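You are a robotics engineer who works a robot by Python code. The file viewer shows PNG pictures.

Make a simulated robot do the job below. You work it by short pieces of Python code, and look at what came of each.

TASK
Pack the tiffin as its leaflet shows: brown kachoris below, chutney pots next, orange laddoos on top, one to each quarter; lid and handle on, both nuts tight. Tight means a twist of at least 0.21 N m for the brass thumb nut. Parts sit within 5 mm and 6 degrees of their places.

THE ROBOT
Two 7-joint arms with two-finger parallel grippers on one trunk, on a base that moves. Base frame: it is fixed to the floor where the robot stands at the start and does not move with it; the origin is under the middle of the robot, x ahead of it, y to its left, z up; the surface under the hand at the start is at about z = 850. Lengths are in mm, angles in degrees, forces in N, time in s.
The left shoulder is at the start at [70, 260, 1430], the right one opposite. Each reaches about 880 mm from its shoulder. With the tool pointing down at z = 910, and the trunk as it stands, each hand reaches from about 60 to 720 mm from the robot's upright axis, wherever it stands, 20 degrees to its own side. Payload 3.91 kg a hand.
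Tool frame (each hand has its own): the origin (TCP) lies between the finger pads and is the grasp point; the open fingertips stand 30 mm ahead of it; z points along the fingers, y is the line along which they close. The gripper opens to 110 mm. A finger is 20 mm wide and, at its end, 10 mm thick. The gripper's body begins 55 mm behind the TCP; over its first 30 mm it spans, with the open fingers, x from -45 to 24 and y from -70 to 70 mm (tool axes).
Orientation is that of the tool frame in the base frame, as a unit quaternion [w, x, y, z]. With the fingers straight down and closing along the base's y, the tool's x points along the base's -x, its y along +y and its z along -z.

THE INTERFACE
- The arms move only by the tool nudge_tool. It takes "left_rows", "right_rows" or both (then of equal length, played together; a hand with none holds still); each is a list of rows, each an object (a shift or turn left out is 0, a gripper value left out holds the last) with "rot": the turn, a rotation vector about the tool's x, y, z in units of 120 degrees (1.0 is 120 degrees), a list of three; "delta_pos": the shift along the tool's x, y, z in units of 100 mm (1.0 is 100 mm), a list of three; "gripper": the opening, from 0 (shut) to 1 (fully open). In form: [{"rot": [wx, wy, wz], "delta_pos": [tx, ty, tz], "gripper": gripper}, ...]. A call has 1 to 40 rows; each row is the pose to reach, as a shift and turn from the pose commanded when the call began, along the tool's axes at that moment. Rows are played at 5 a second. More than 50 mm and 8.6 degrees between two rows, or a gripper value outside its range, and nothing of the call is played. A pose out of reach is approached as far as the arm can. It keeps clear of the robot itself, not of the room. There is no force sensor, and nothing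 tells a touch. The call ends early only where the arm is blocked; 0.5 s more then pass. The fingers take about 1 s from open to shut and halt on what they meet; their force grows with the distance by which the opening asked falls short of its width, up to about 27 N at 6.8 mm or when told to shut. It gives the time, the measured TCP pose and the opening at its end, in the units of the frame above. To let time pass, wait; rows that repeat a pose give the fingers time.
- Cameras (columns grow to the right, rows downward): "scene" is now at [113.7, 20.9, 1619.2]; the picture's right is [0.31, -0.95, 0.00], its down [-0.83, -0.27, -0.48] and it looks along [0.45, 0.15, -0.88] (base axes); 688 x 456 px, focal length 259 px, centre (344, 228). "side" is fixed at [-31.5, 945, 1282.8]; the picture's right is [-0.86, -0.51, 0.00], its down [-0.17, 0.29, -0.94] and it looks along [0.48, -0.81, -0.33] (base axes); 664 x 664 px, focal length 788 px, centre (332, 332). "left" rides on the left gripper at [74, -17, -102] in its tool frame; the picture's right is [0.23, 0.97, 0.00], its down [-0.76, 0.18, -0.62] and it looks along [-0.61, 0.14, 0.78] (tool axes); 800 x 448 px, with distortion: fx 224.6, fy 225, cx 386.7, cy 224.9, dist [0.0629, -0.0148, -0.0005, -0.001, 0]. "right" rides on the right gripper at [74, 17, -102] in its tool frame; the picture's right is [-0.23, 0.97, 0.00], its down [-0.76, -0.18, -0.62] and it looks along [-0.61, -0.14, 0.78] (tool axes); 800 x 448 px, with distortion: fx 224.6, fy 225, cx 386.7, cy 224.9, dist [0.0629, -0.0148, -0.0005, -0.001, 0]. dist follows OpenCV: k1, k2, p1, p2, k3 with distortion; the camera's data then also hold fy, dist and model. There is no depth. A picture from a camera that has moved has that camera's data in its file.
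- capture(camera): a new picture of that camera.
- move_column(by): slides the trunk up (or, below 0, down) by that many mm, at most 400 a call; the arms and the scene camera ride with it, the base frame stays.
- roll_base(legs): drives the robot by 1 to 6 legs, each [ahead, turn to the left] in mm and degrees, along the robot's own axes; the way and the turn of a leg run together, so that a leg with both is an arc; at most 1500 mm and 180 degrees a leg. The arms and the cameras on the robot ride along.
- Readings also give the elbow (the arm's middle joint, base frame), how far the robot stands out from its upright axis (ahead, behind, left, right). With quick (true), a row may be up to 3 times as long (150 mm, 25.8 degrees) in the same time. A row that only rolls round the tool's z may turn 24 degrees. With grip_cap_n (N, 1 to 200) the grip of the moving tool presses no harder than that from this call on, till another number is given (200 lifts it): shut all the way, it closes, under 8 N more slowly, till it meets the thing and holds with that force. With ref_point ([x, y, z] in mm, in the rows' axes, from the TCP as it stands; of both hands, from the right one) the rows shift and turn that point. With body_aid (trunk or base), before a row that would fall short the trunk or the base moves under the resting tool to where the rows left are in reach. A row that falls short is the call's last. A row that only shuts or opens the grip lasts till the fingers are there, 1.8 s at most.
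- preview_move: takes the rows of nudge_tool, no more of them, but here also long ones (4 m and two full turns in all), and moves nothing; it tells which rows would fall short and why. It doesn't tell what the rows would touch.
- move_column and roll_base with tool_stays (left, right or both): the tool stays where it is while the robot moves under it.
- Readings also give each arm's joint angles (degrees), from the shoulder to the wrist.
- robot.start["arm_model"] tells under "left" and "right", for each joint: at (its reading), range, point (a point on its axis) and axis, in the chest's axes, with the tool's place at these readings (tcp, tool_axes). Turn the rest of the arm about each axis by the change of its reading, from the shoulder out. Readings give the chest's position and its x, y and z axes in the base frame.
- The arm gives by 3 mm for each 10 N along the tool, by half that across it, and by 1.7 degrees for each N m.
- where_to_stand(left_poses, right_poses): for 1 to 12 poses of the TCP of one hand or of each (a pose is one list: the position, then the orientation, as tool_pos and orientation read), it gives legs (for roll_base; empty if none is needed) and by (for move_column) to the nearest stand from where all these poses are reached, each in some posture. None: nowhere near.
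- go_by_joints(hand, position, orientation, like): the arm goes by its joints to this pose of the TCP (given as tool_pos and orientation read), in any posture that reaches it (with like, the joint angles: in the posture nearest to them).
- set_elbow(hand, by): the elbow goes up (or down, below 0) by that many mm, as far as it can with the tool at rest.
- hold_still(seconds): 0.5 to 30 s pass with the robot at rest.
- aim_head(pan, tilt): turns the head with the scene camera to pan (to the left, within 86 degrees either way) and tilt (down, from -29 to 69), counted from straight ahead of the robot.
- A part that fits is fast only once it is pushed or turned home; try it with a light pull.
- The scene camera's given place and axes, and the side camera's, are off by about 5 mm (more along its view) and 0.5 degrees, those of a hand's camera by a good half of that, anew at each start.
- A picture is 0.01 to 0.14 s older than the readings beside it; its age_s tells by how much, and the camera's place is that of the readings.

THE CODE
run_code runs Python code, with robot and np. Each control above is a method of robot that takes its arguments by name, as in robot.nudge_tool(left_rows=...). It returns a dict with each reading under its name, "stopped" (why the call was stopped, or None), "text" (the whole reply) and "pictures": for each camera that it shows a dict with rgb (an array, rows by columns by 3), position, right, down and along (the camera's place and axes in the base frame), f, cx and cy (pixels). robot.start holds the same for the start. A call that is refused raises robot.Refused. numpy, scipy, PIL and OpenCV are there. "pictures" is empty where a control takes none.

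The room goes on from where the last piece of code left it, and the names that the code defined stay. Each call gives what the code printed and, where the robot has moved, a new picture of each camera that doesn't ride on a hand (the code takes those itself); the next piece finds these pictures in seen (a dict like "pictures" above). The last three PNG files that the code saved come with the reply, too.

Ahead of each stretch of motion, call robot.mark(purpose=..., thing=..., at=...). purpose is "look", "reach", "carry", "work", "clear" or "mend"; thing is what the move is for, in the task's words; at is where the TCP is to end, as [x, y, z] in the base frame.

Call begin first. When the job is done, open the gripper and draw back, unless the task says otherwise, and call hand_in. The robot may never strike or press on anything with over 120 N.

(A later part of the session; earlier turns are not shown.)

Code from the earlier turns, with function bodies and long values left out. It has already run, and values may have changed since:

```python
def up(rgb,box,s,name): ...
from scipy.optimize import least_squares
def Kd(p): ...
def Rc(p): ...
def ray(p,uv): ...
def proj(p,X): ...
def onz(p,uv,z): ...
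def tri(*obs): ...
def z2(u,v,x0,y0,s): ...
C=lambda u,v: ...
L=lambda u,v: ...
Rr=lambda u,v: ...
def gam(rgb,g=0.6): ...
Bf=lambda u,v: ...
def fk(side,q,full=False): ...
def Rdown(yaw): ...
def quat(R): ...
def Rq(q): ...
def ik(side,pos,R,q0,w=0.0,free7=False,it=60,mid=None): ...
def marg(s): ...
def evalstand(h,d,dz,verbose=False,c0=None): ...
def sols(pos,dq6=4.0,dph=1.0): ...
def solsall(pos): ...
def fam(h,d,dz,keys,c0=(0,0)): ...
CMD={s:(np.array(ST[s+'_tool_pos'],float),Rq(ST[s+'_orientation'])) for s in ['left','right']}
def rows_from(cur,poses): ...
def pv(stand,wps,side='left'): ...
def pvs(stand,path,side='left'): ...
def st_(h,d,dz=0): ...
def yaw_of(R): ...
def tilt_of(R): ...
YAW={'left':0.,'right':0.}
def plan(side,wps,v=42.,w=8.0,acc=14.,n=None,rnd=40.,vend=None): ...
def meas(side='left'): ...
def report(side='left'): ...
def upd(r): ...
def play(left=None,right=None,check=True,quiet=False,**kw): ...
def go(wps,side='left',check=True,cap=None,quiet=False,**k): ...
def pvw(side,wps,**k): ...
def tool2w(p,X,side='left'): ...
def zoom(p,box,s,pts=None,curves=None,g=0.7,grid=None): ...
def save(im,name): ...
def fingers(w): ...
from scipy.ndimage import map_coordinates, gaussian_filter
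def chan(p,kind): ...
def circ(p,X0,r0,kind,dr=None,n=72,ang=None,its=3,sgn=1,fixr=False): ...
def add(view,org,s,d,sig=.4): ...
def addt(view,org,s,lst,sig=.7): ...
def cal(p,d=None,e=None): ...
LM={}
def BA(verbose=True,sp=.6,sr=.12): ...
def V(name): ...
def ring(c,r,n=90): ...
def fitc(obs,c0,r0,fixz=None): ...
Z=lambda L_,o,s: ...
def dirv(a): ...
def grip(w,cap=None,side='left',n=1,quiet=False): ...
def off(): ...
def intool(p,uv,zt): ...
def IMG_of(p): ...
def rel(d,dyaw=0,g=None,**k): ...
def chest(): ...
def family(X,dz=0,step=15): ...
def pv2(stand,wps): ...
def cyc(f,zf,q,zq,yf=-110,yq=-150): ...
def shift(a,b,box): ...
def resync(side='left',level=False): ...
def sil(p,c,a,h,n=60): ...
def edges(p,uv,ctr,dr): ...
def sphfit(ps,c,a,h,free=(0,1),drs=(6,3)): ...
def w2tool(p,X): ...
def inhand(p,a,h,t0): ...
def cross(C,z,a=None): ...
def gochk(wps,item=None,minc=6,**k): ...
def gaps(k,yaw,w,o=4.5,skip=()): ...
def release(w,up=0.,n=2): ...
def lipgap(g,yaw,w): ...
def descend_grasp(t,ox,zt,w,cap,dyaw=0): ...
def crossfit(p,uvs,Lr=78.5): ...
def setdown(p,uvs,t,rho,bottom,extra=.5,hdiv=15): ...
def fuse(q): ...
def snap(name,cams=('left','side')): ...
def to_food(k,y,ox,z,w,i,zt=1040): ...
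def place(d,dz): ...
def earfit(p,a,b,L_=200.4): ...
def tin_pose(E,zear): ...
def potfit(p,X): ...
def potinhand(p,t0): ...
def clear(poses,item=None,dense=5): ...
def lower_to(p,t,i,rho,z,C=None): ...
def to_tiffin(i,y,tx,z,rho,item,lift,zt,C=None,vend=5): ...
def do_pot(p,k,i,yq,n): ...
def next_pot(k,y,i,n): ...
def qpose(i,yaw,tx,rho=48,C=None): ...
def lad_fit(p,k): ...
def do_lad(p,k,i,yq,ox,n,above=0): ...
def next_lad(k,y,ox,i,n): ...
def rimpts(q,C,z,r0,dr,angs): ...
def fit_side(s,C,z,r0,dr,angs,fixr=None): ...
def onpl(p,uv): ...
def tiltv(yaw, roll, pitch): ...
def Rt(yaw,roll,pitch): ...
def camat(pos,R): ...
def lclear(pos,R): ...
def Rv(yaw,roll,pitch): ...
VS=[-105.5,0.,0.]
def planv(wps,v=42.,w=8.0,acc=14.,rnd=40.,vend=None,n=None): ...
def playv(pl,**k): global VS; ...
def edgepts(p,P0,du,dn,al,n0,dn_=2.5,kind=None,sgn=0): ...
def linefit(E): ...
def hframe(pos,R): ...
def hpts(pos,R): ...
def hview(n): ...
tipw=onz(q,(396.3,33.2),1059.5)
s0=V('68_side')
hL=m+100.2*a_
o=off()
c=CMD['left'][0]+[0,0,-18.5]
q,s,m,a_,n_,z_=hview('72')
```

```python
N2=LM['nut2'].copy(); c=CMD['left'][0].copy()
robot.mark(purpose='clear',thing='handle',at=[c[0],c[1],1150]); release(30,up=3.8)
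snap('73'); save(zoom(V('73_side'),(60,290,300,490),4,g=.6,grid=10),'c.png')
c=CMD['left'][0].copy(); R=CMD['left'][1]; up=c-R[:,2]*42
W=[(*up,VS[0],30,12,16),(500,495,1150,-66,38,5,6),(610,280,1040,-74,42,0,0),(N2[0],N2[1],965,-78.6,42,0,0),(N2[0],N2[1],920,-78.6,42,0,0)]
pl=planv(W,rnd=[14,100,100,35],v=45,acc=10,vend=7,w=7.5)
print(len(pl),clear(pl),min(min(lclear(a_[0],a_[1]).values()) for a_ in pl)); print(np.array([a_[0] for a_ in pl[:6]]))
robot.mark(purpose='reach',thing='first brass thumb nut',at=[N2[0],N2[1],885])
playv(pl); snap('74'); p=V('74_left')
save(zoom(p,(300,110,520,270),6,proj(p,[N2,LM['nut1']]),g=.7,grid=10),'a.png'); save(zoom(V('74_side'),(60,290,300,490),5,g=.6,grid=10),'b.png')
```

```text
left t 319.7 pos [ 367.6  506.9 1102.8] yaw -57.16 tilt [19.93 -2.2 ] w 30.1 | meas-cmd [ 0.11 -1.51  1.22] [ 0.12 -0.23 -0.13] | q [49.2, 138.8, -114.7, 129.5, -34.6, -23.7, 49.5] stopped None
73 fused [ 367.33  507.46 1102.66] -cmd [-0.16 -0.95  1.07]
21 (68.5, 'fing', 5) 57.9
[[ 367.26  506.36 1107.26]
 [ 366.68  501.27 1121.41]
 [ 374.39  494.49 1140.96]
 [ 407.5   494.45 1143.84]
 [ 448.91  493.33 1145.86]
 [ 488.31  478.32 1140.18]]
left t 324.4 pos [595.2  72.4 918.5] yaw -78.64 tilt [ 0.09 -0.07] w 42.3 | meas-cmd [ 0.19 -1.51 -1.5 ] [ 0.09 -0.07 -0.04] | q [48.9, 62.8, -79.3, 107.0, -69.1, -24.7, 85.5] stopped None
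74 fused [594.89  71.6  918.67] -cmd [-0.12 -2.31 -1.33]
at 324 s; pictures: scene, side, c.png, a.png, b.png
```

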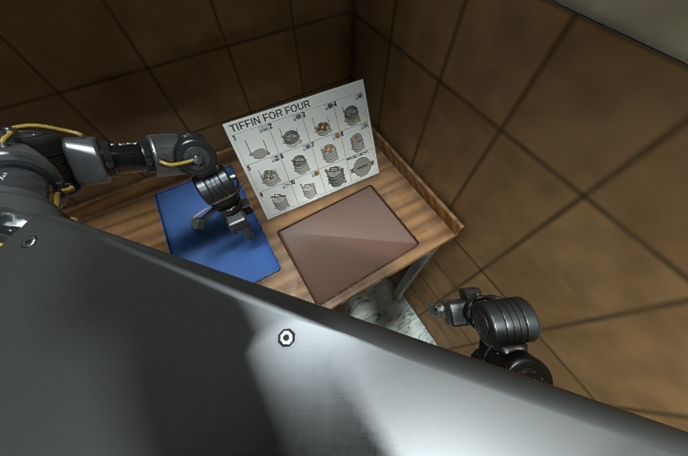

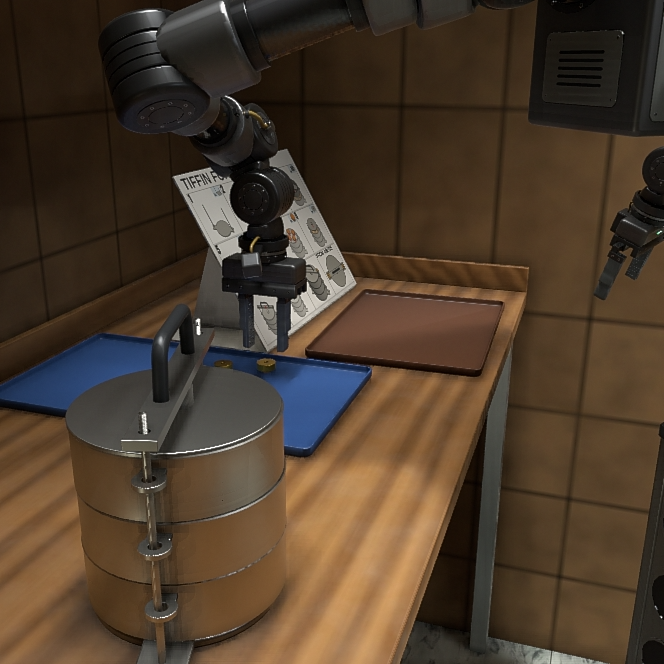

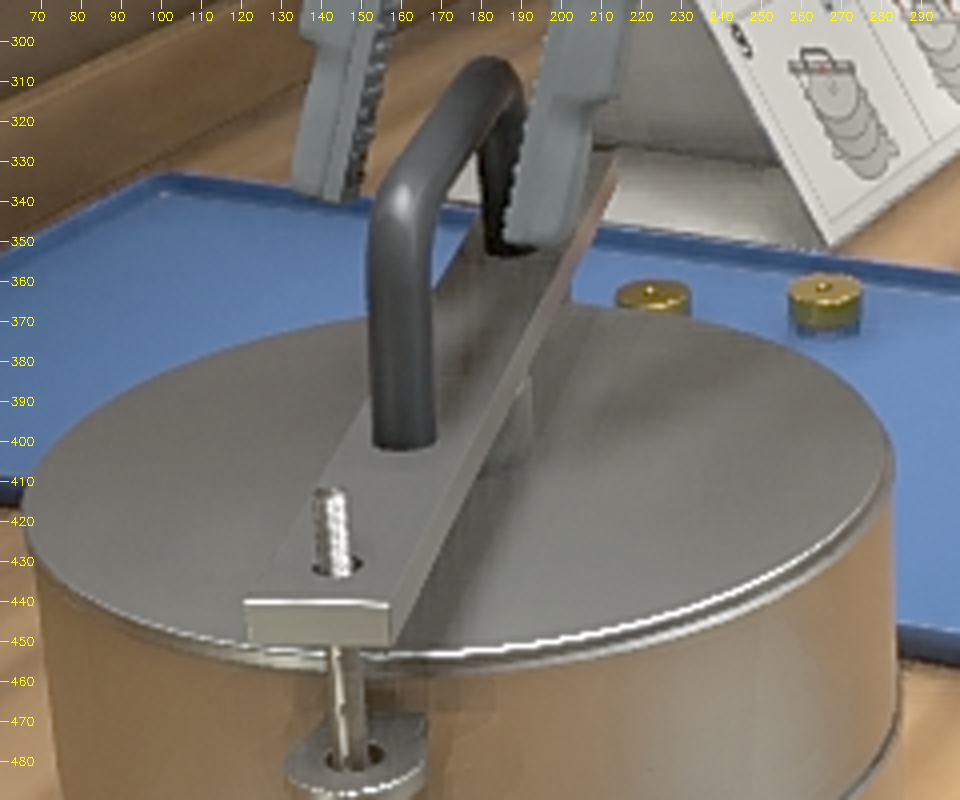

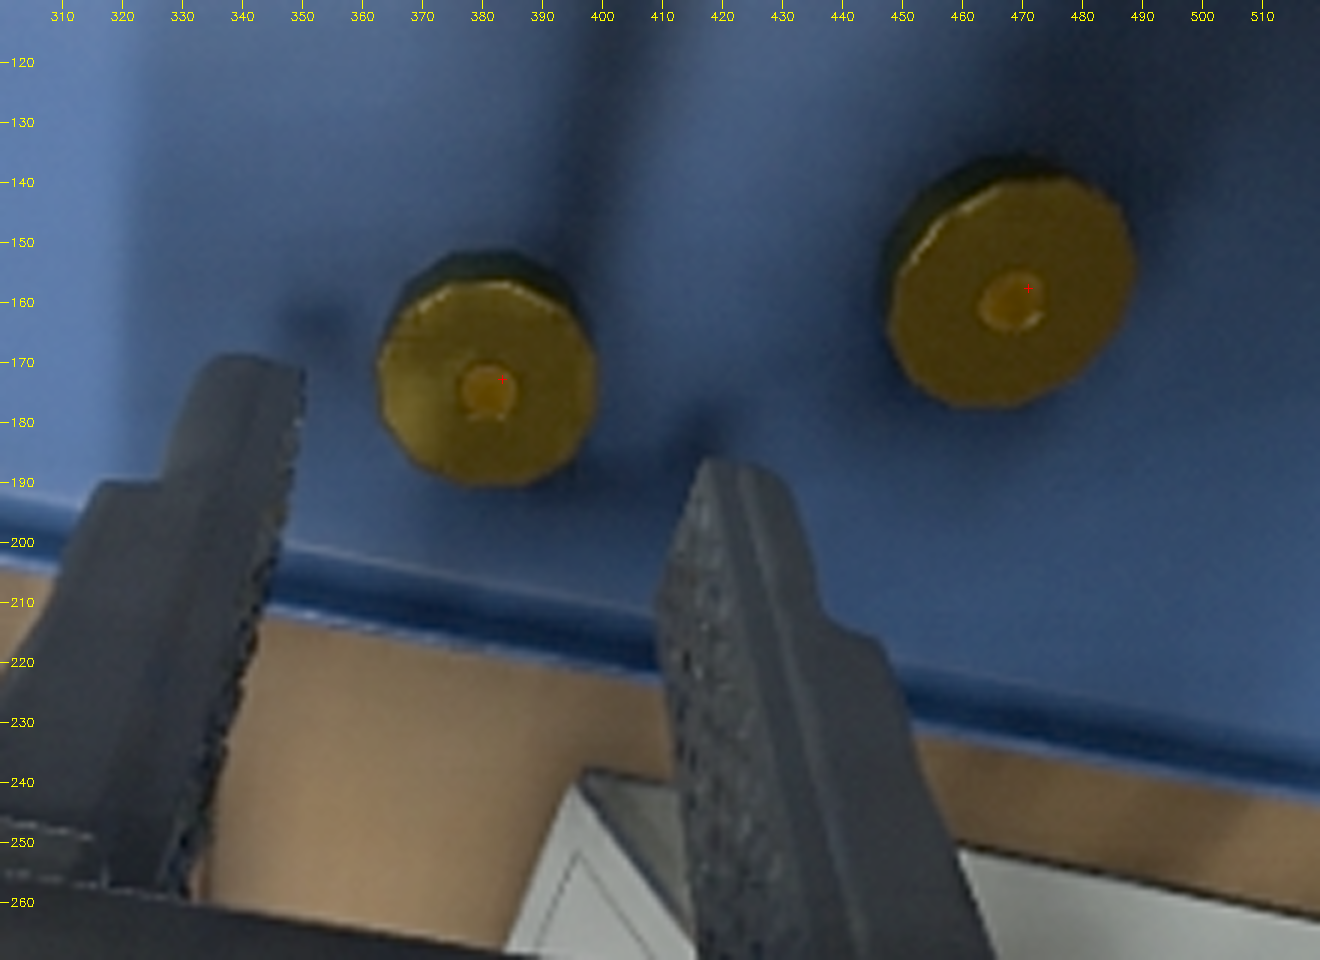

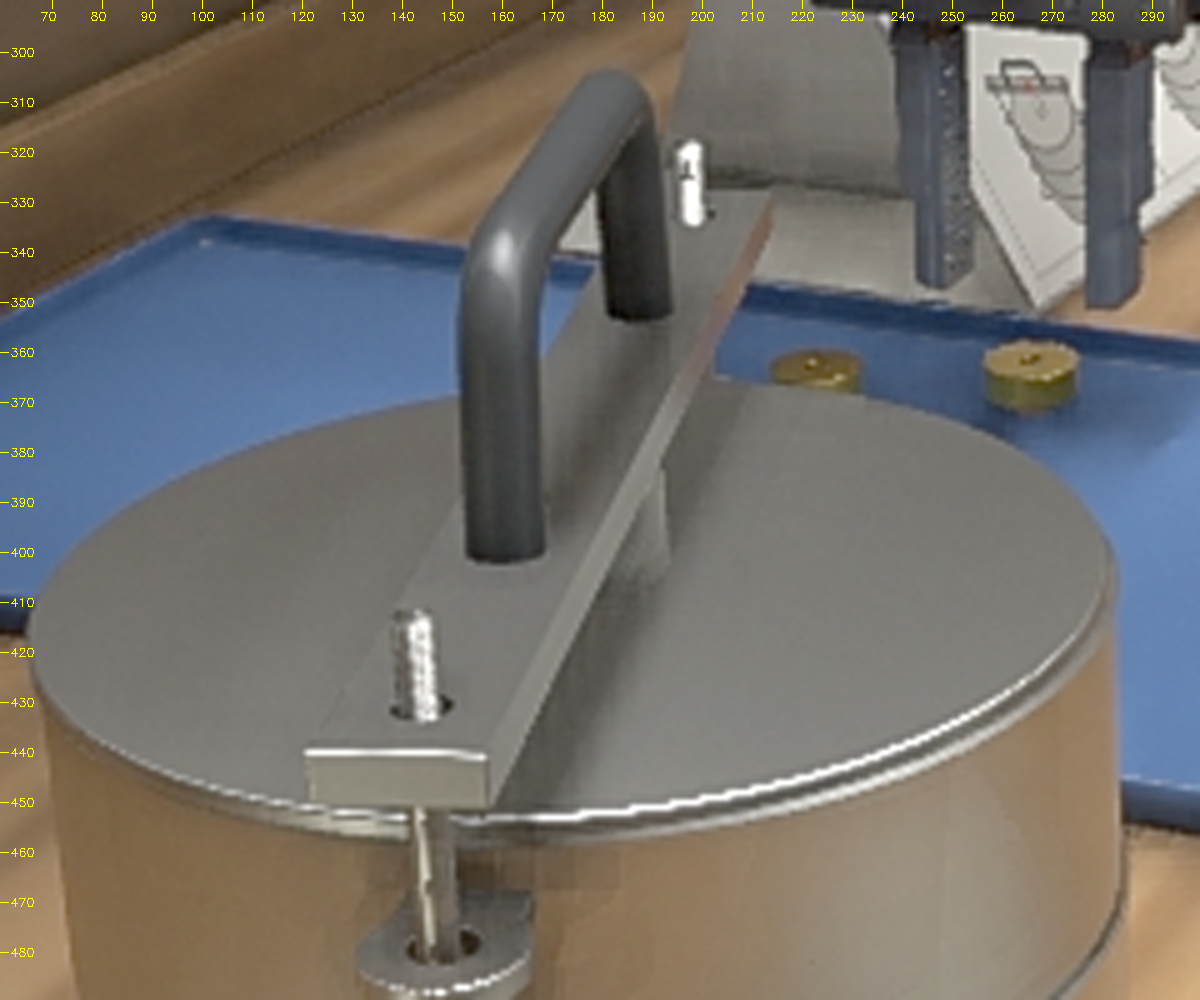

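```python
s=V('74_side')
save(np.hstack([zoom(s,(250,350,282,380),22,g=.6,grid=5),zoom(V('61_side'),(250,350,282,380),22,g=.6,grid=5)]),'b.png')
save(np.hstack([zoom(p,(355,145,405,197),14,g=.55,grid=5),zoom(V('64_left'),(495,240,547,292),14,g=.55,grid=5)]),'a.png')
def nutfit(p,X0,kind='yel',angs=range(0,360,4),r0=13.,dr=2.5):
    ch=gaussian_filter(chan(p,kind),.5); E=[]
    for a_ in angs:
        rs=np.linspace(r0-dr,r0+dr,51); P=np.array(X0)+rs[:,None]*dirv(a_); uv=proj(p,P)
        v=map_coordinates(ch,[uv[:,1],uv[:,0]],order=3,mode='nearest'); g=-np.gradient(v); k=g.argmax()
        if 0<k<50: E.append(P[k])
    E=np.array(E); best=None
    def res(x):
        d=E[:,:2]-x[:2]; th=np.degrees(np.arctan2(d[:,1],d[:,0])); return np.linalg.norm(d,axis=1)*np.cos(np.radians((th-x[3]+15)%30-15))-x[2]
    for ph in range(0,30,5):
        f=least_squares(res,[X0[0],X0[1],r0,ph],loss='cauchy',f_scale=.15)
        if best is None or f.cost<best.cost: best=f
    x=best.x; return np.array([x[0],x[1],X0[2]]),x[2],x[3]%30,np.median(np.abs(best.fun)),proj(p,E)
for nm in ('nut2','nut1'):
  for z in (863,865,867):
    X=onz(p,(380.8,174.3) if nm=='nut2' else (468,159.5),z); r=nutfit(p,X); print(nm,z,r[:4])
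r1=nutfit(V('63_left'),LM['nut1']); print(r1[:4]); r1=nutfit(V('64_left'),LM['nut1']); print(r1[:4])
print(tri((p,(468,159.5)),(V('63_left'),(505.4,242.8)),(V('64_left'),(522.7,273.3))))
```

```text
nut2 863 (array([594.37,  71.  , 863.  ]), np.float64(13.604065063384464), np.float64(26.174370429607336), np.float64(0.09437775066954401))
nut2 865 (array([594.03,  71.89, 865.  ]), np.float64(13.426398375726947), np.float64(26.02593544410541), np.float64(0.08588811268906404))
nut2 867 (array([593.65,  72.77, 867.  ]), np.float64(13.245830993827342), np.float64(26.261752107722337), np.float64(0.08800300635334235))
nut1 863 (array([645.63, 107.02, 863.  ]), np.float64(13.75565135179487), np.float64(27.205786664964666), np.float64(0.07927387678401043))
nut1 865 (array([644.63, 107.45, 865.  ]), np.float64(13.579501995656454), np.float64(27.032751805454847), np.float64(0.06897527799483072))
nut1 867 (array([643.62, 107.86, 867.  ]), np.float64(13.392680810302577), np.float64(26.441829830008718), np.float64(0.07818806911877374))
(array([643.69, 109.08, 865.2 ]), np.float64(13.693024191070686), np.float64(23.896746389509726), np.float64(0.14209742935406666))
(array([643.35, 109.27, 865.2 ]), np.float64(13.639699991198441), np.float64(24.482448029266756), np.float64(0.14320139202631488))
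(array([645.2 , 107.15, 863.71]), array([0.19, 0.1 , 0.1 ]))
at 324 s; pictures: b.png, a.png
```

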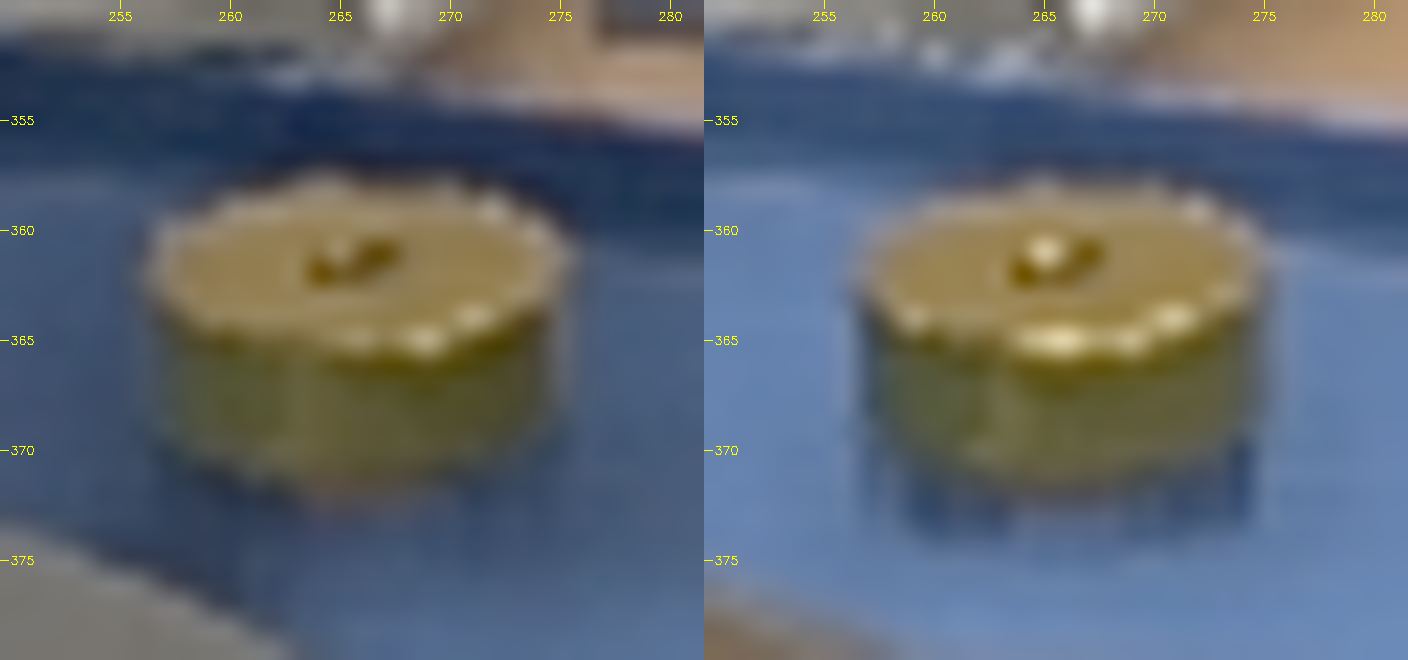

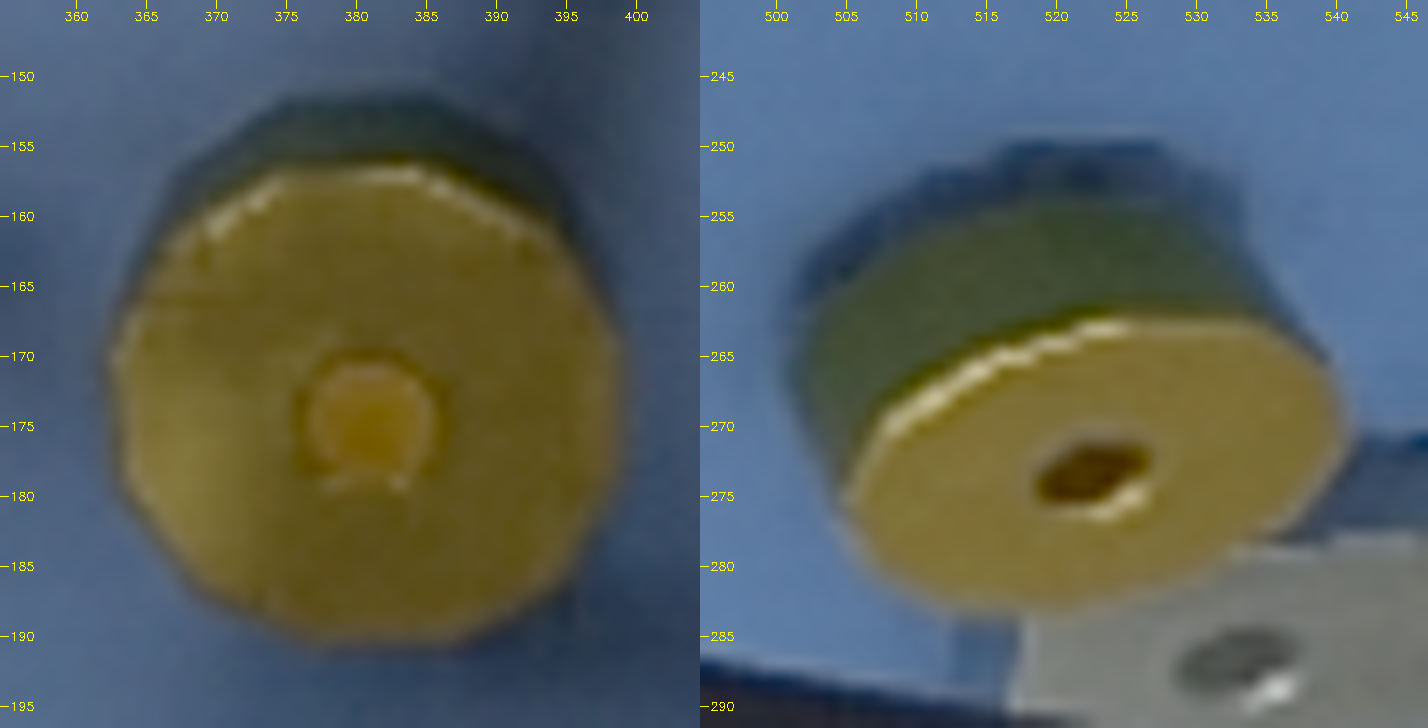

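```python
X,rf,ph,e,_=nutfit(p,onz(p,(380.8,174.3),864.3)); t=w2tool(p,X); print(X,rf,ph,t)
robot.mark(purpose='reach',thing='first brass thumb nut',at=[X[0],X[1],884.5])
descend_grasp(t,0,20.5,38,200,dyaw=(ph-90)-YAW['left']); VS=[YAW['left'],0,0]
snap('75'); q=V('75_left'); s=V('75_side')
save(zoom(q,(330,150,440,240),10,proj(q,tool2w(q,[0,0,20.5])),g=.55,grid=5),'a.png'); save(zoom(s,(235,330,300,385),14,g=.6,grid=5),'b.png')
```

```text
[594.13  71.57 864.3 ] 13.489331455160011 26.352882678954078 [ 0.   -0.85 54.37]
left t 326.0 pos [595.3  73.  886.6] yaw -63.50 tilt [0.44 0.27] w 38.1 | meas-cmd [ 1.12 -0.74  0.47] [0.44 0.27 0.15] | q [44.7, 60.5, -78.5, 101.7, -65.0, -26.0, 96.1] stopped None
left t 327.0 pos [595.4  73.2 886.4] yaw -63.50 tilt [0.44 0.27] w 25.4 | meas-cmd [ 1.22 -0.54  0.27] [0.44 0.27 0.15] | q [44.7, 60.5, -78.5, 101.7, -65.0, -25.9, 96.0] stopped None
75 fused [595.14  72.36 885.68] -cmd [ 0.96 -1.38 -0.45]
at 327 s; pictures: scene, side, a.png, b.png
```

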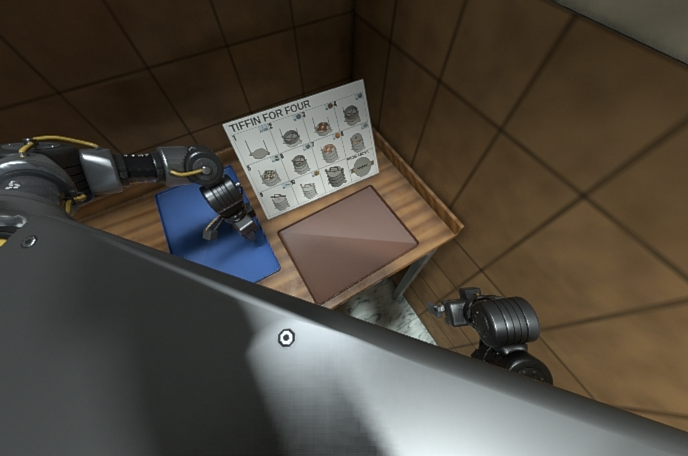

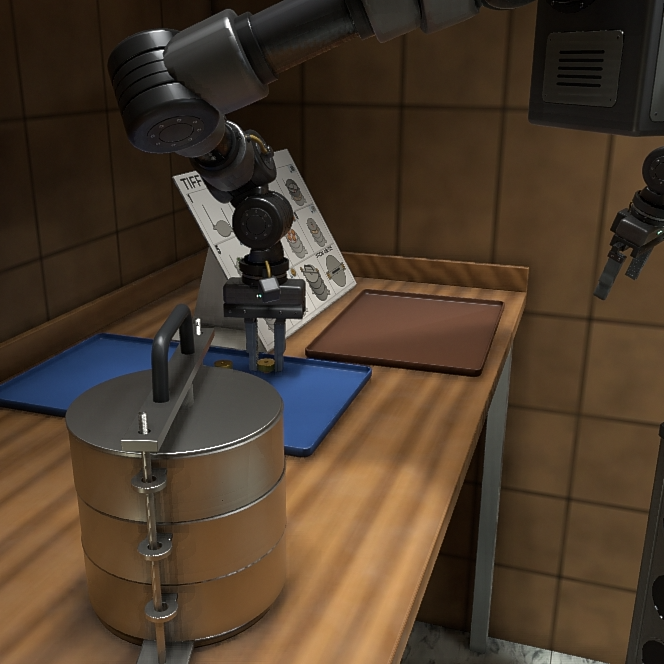

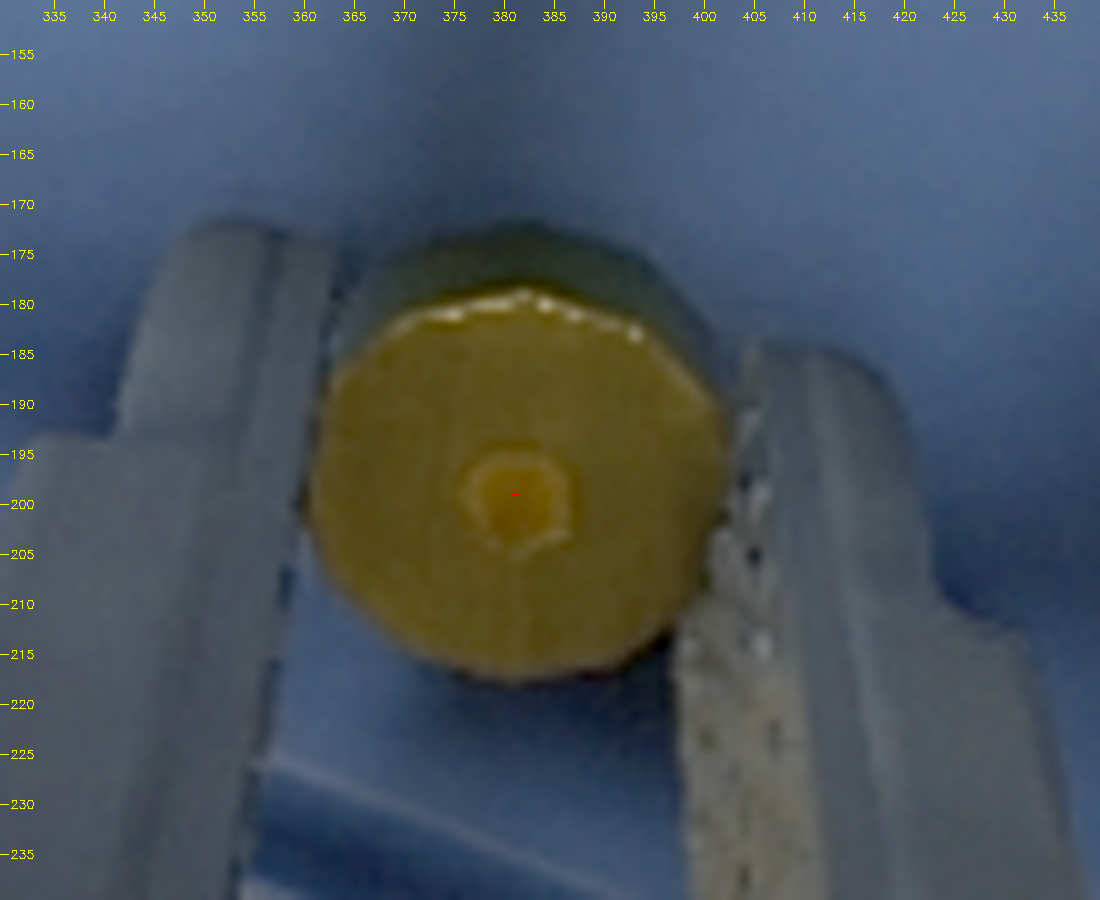

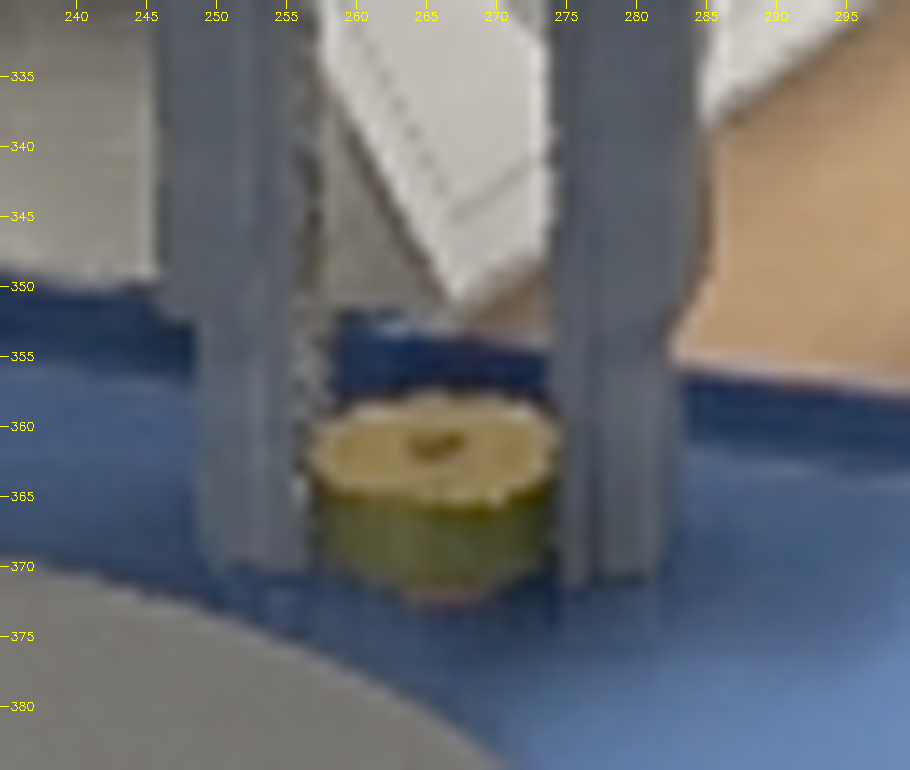

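```python
y=YAW['left']
for zt in (19,20,21,22,23):
    X0=tool2w(q,[0,0,zt])[0]; r=nutfit(q,X0,angs=[y+a_ for a_ in list(range(-60,61,3))+list(range(120,241,3))]); print(zt,w2tool(q,r[0]),r[1:4])
def pvpath(poses):
    try: return robot.preview_move(left_rows=rows_from(CMD['left'],poses))['text'][:330]
    except robot.Refused as e: return 'REF '+str(e)[:120]
for nm,(rx,ry) in (('L',(318.5,597)),('R',(417.5,422.5))):
  for y0 in (100,90,75,60):
    pre=[((595,74,1000),Rdown(y)),((600,300,1120),Rdown(y+(y0-y)*.3)),((500,560,1130),Rdown(y+(y0-y)*.6)),((rx,ry,1130),Rdown(y0)),((rx,ry,1095),Rdown(y0))]
    st_=[((rx,ry,1090),Rdown(a_)) for a_ in np.arange(y0,-275,-15)]
    print(nm,y0,pvpath(pre+st_))
```

```text
19 [ 0.87  0.07 19.01] (np.float64(13.329894792915448), np.float64(23.22034520255869), np.float64(0.07089154913271223))
20 [ 0.27  0.19 20.  ] (np.float64(13.427144834159817), np.float64(23.333059906188527), np.float64(0.06867021981321386))
21 [-0.33  0.32 21.  ] (np.float64(13.537636879286183), np.float64(23.542663232557892), np.float64(0.0879648207458148))
22 [-0.93  0.45 21.99] (np.float64(13.65156235286133), np.float64(23.233496749494044), np.float64(0.08659319476743566))
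23 [-1.5   0.51 22.99] (np.float64(13.717933684424708), np.float64(24.24237585135079), np.float64(0.08335113120191107))
L 100 left hand would fall short: row 4, 5, 6, 29, 30 (row 4: joint 2, 7 at its end (1 is at the shoulder); short by 24.0 mm and 8.0 degrees; another posture of the arm reaches the last pose; with body_aid the robot looks for a place from which the rows are in reach)
L 90 left hand would fall short: row 29 (row 29: joint 2, 7 at its end (1 is at the shoulder); short by 2.0 mm and 10.0 degrees; another posture of the arm reaches the last pose; with body_aid the robot looks for a place from which the rows are in reach)
L 75 left hand would fall short: row 28 (row 28: joint 2, 7 at its end (1 is at the shoulder); short by 2.0 mm and 10.0 degrees; another posture of the arm reaches the last pose; with body_aid the robot looks for a place from which the rows are in reach)
L 60 left hand would fall short: row 27 (row 27: joint 2, 7 at its end (1 is at the shoulder); short by 2.0 mm and 10.0 degrees; another posture of the arm reaches the last pose; with body_aid the robot looks for a place from which the rows are in reach)
R 100 left hand would fall short: row 4, 5, 6, 7, 8, 9, 29, 30 (row 4: joint 5, 7 at its end (1 is at the shoulder); short by 74.0 mm and 31.0 degrees; another posture of the arm reaches the last pose; with body_aid the robot looks for a place from which the rows are in reach)
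R 90 left hand would fall short: row 4, 5, 6, 7, 8, 29, 30 (row 4: joint 5, 7 at its end (1 is at the shoulder); short by 59.0 mm and 22.0 degrees; another posture of the arm reaches the last pose; with body_aid the robot looks for a place from which the rows are in reach)
R 75 left hand would fall short: row 4, 5, 6, 7, 28, 29 (row 4: joint 5, 7 at its end (1 is at the shoulder); short by 36.0 mm and 12.0 degrees; another posture of the arm reaches the last pose; with body_aid the robot looks for a place from which the rows are in reach)
R 60 left hand would fall short: row 4, 5, 6, 27, 28 (row 4: joint 7 at its end (1 is at the shoulder); short by 9.0 mm and 3.0 degrees; another posture of the arm reaches the last pose; with body_aid the robot looks for a place from which the rows are in reach)
at 327 s; pictures: scene, side
```

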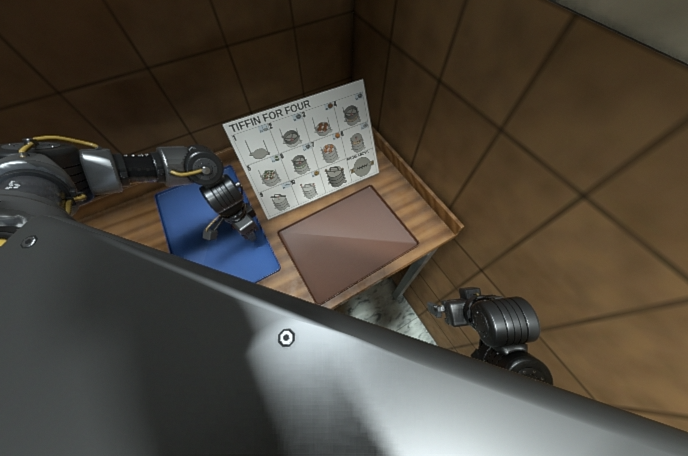

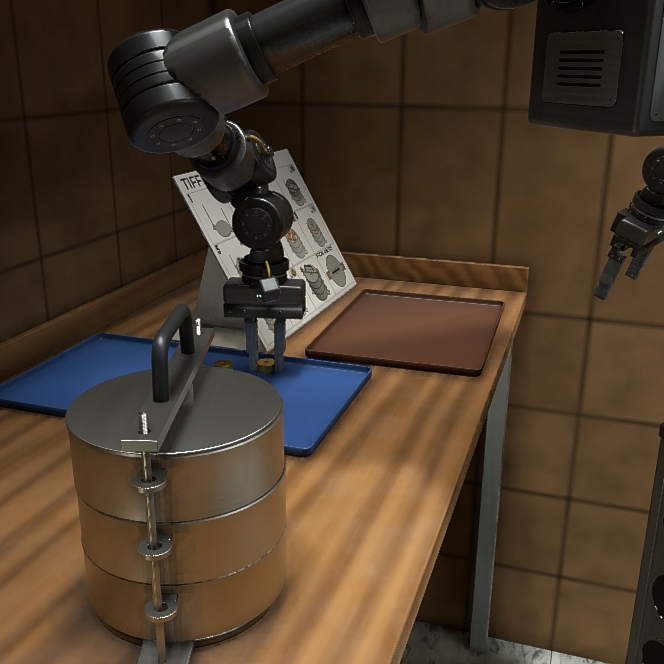

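```python
NT=np.array([-.1,.25,20.7]); y=YAW['left']; c=CMD['left'][0].copy(); gL=np.array([318.8,597.6])
W=[(c[0],c[1],965,y),(605,300,1095,y+35),(480,600,1140,y+80),(gL[0]+25,gL[1]+3,1140,42),(gL[0],gL[1],1126,45)]
pl=planv(W,rnd=[45,120,100,18],v=44,acc=9,vend=6,w=7.5); print(len(pl),clear(pl))
robot.mark(purpose='carry',thing='first brass thumb nut onto its rod',at=[gL[0],gL[1],1094])
playv(pl); snap('76'); q=V('76_left'); s=V('76_side')
save(zoom(q,(320,110,440,240),8,proj(q,np.vstack([tool2w(q,NT),[[*gL,1060]]])),g=.7,grid=5),'a.png'); save(zoom(s,(100,330,190,460),8,g=.7,grid=5),'b.png')
```

```text
25 (32.0, 'fing', 24)
left t 332.5 pos [ 319.7  595.8 1128.4] yaw 44.92 tilt [0.11 0.04] w 25.4 | meas-cmd [ 0.9 -1.8  2.4] [ 0.11  0.04 -0.08] | q [57.5, 146.7, -116.7, 100.3, -41.0, 19.1, 126.8] stopped None
76 fused [ 320.12  595.49 1127.91] -cmd [ 1.32 -2.11  1.91]
at 333 s; pictures: scene, side, a.png, b.png
```

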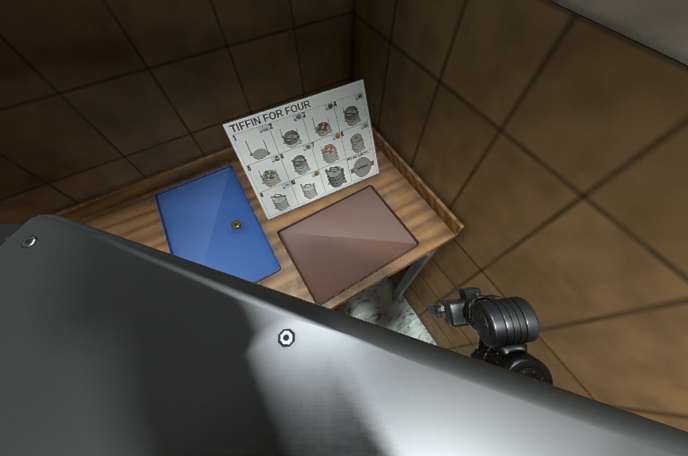

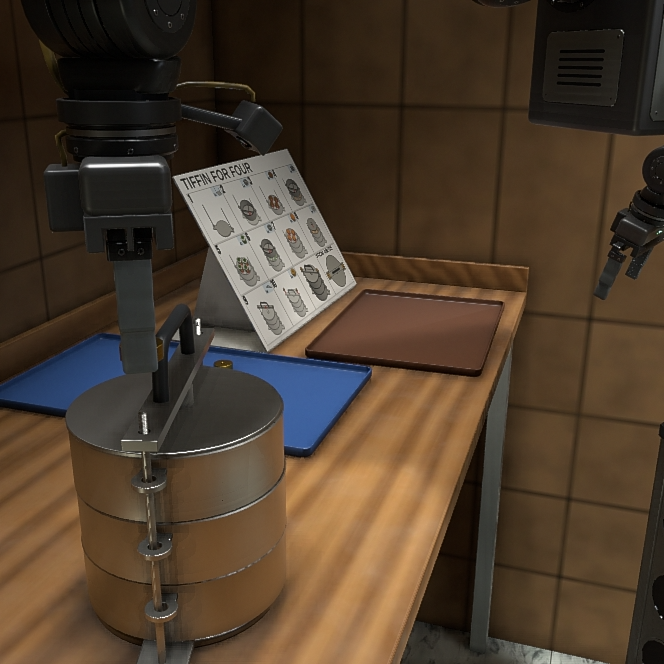

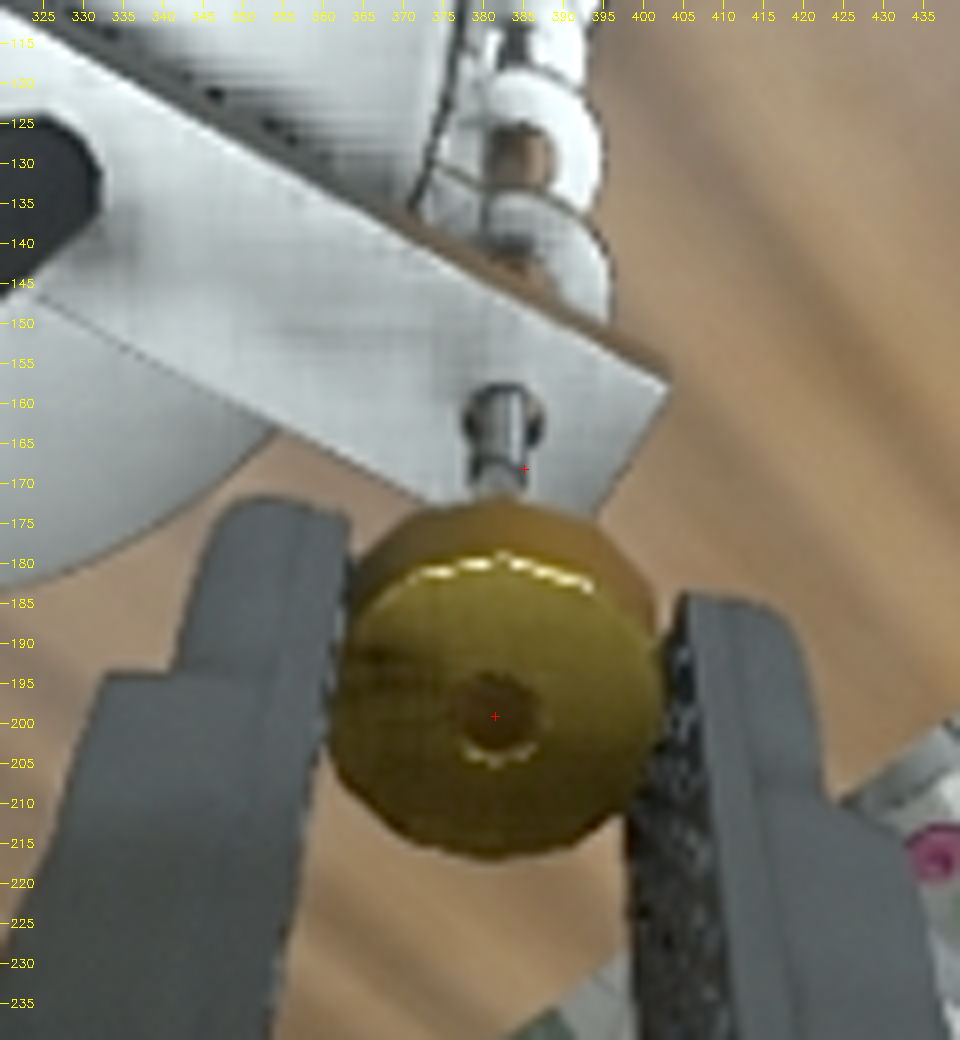

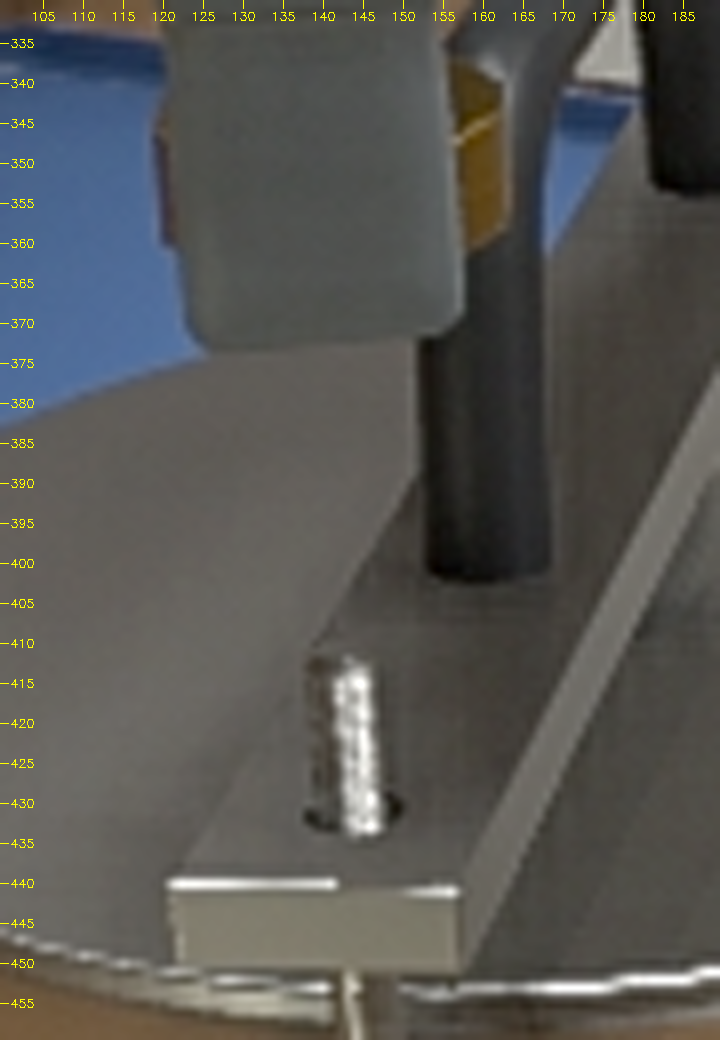

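```python
def side_off(s,uv_nut,znut,uv_rod,zrod,near):
    """lateral move (mm, world xy) that brings the nut over the rod, from the side camera"""
    def lat(uv):
        o,v=ray(s,uv); h=v[:2]/np.linalg.norm(v[:2]); D=(np.array(near[:2])-o[:2])@h; P=o+v*D/np.linalg.norm(v[:2]); return P,h
    Pn,h=lat(uv_nut); Pr,_=lat(uv_rod); n_=np.array([-h[1],h[0]]); return (Pr-Pn)[:2]@n_,n_,Pn[2]-Pr[2]
nw=tool2w(q,NT)[0]; print('nut top',nw)
for z in (1059,1060,1061): print(z,onz(q,(381.8,170.3),z)-nw, onz(q,(382.4,162.3),z-14.5)-nw)
print(side_off(s,(141.0,350),0,(142.0,411.3),0,nw), side_off(s,(141.0,350),0,(143.6,431),0,nw))
save(zoom(q,(368,150,398,180),30,None,[proj(q,ring(onz(q,(381.8,170.3),1060),2.0)),proj(q,ring(onz(q,(381.8,170.3),1060)-[0,0,1],3.0)),proj(q,ring(onz(q,(381.8,170.3),1060)-[0,0,14.5],3.0))],g=.9,grid=5),'a.png')
save(zoom(s,(112,332,170,380),18,g=.7,grid=5),'b.png')
```

```text
nut top [ 320.01  595.76 1107.21]
1059 [  2.19   2.4  -48.21] [  1.7    2.11 -62.71]
1060 [  1.93   2.02 -47.21] [  1.46   1.76 -61.71]
1061 [  1.67   1.64 -46.21] [  1.23   1.42 -60.71]
(np.float64(2.668538096253734), array([0.7 , 0.71]), np.float64(43.69050221425027)) (np.float64(2.7189479308951627), array([0.7 , 0.71]), np.float64(58.32936288655105))
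at 333 s; pictures: a.png, b.png
```

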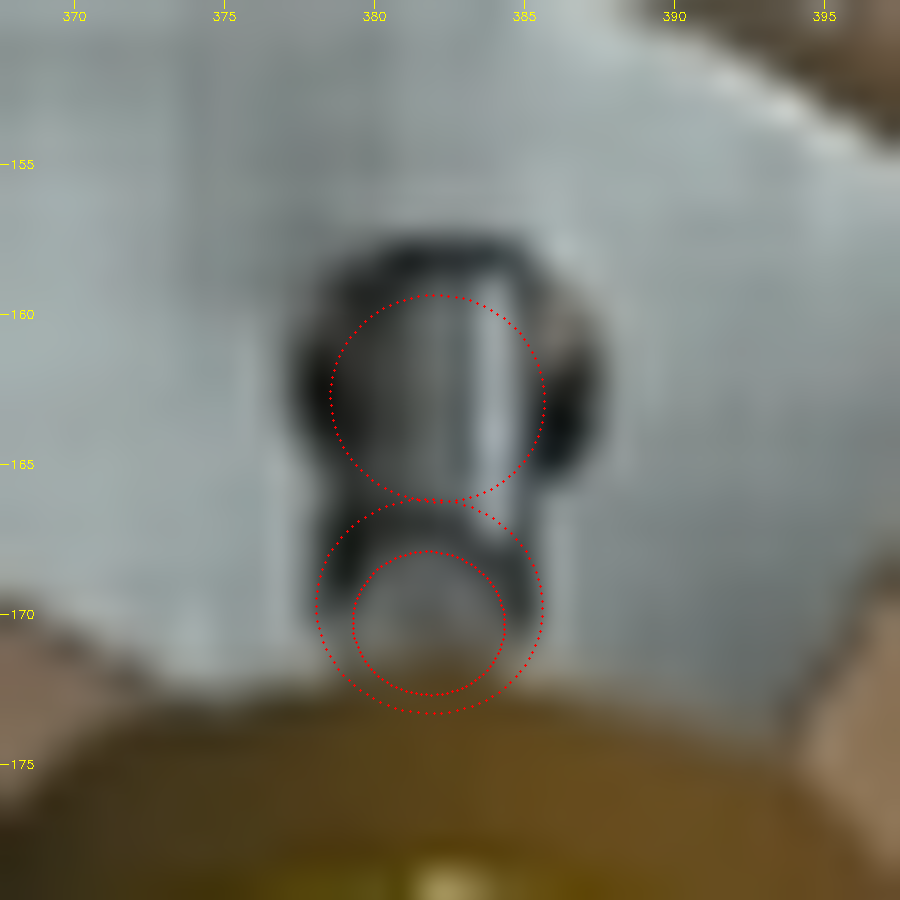

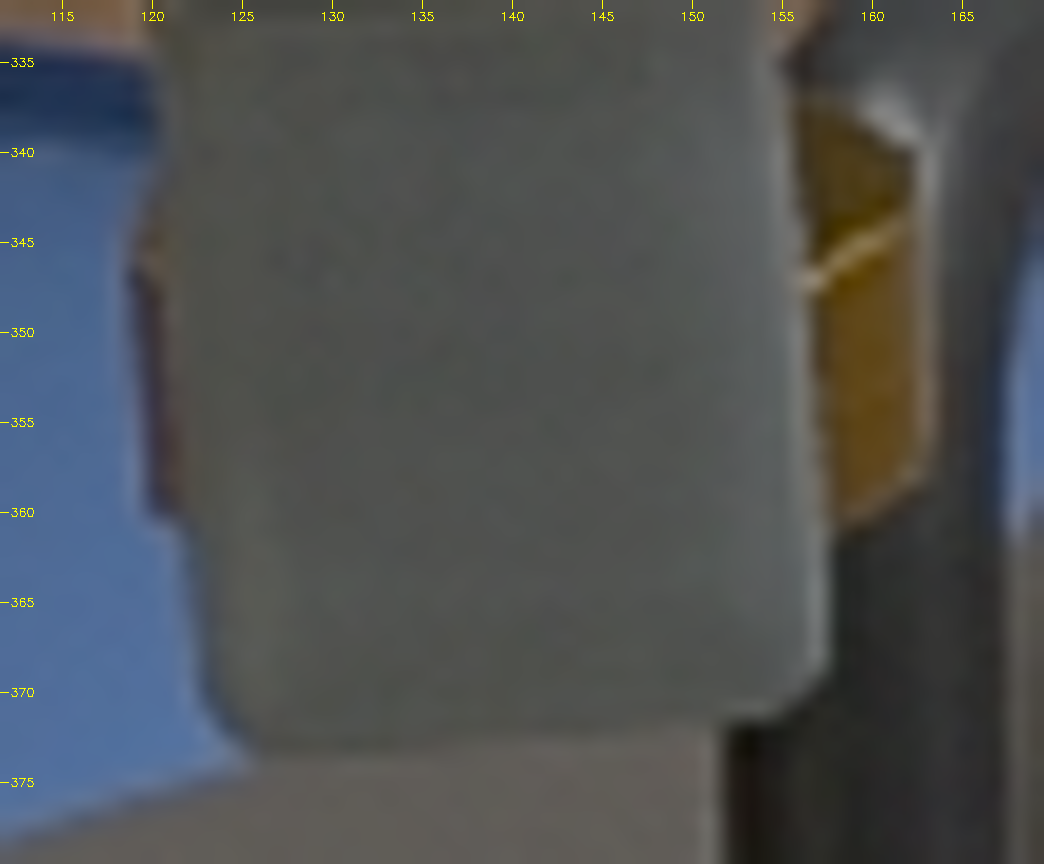

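```python
tipL=onz(q,(381.8,170.3),1060); cornL=onz(q,(403.3,158.2),1045.5)-tipL; print(tipL,cornL)
c=CMD['left'][0]+[1.9,1.95,0]
playv(planv([(c[0],c[1],c[2]-12,45),(c[0],c[1],c[2]-32,45)],v=12,acc=6,vend=3,rnd=6))
snap('77'); q=V('77_left'); s=V('77_side'); nw=tool2w(q,NT)[0]; print(nw)
save(zoom(q,(320,130,440,240),9,proj(q,np.vstack([nw,np.r_[nw[:2],1060]+cornL])),g=.7,grid=5),'a.png'); save(zoom(s,(112,370,180,460),12,g=.7,grid=5),'b.png')
```

```text
[ 321.94  597.78 1060.  ] [-17.13   5.8  -14.5 ]
left t 334.1 pos [ 320.4  598.3 1096.5] yaw 44.92 tilt [0.11 0.04] w 25.4 | meas-cmd [-0.3  -1.25  2.5 ] [ 0.11  0.04 -0.08] | q [59.1, 143.1, -122.5, 98.6, -35.7, 17.3, 127.9] stopped None
77 fused [ 321.2   598.3  1095.73] -cmd [ 0.5  -1.25  1.73]
[ 321.08  598.55 1075.03]
at 334 s; pictures: scene, side, a.png, b.png
```

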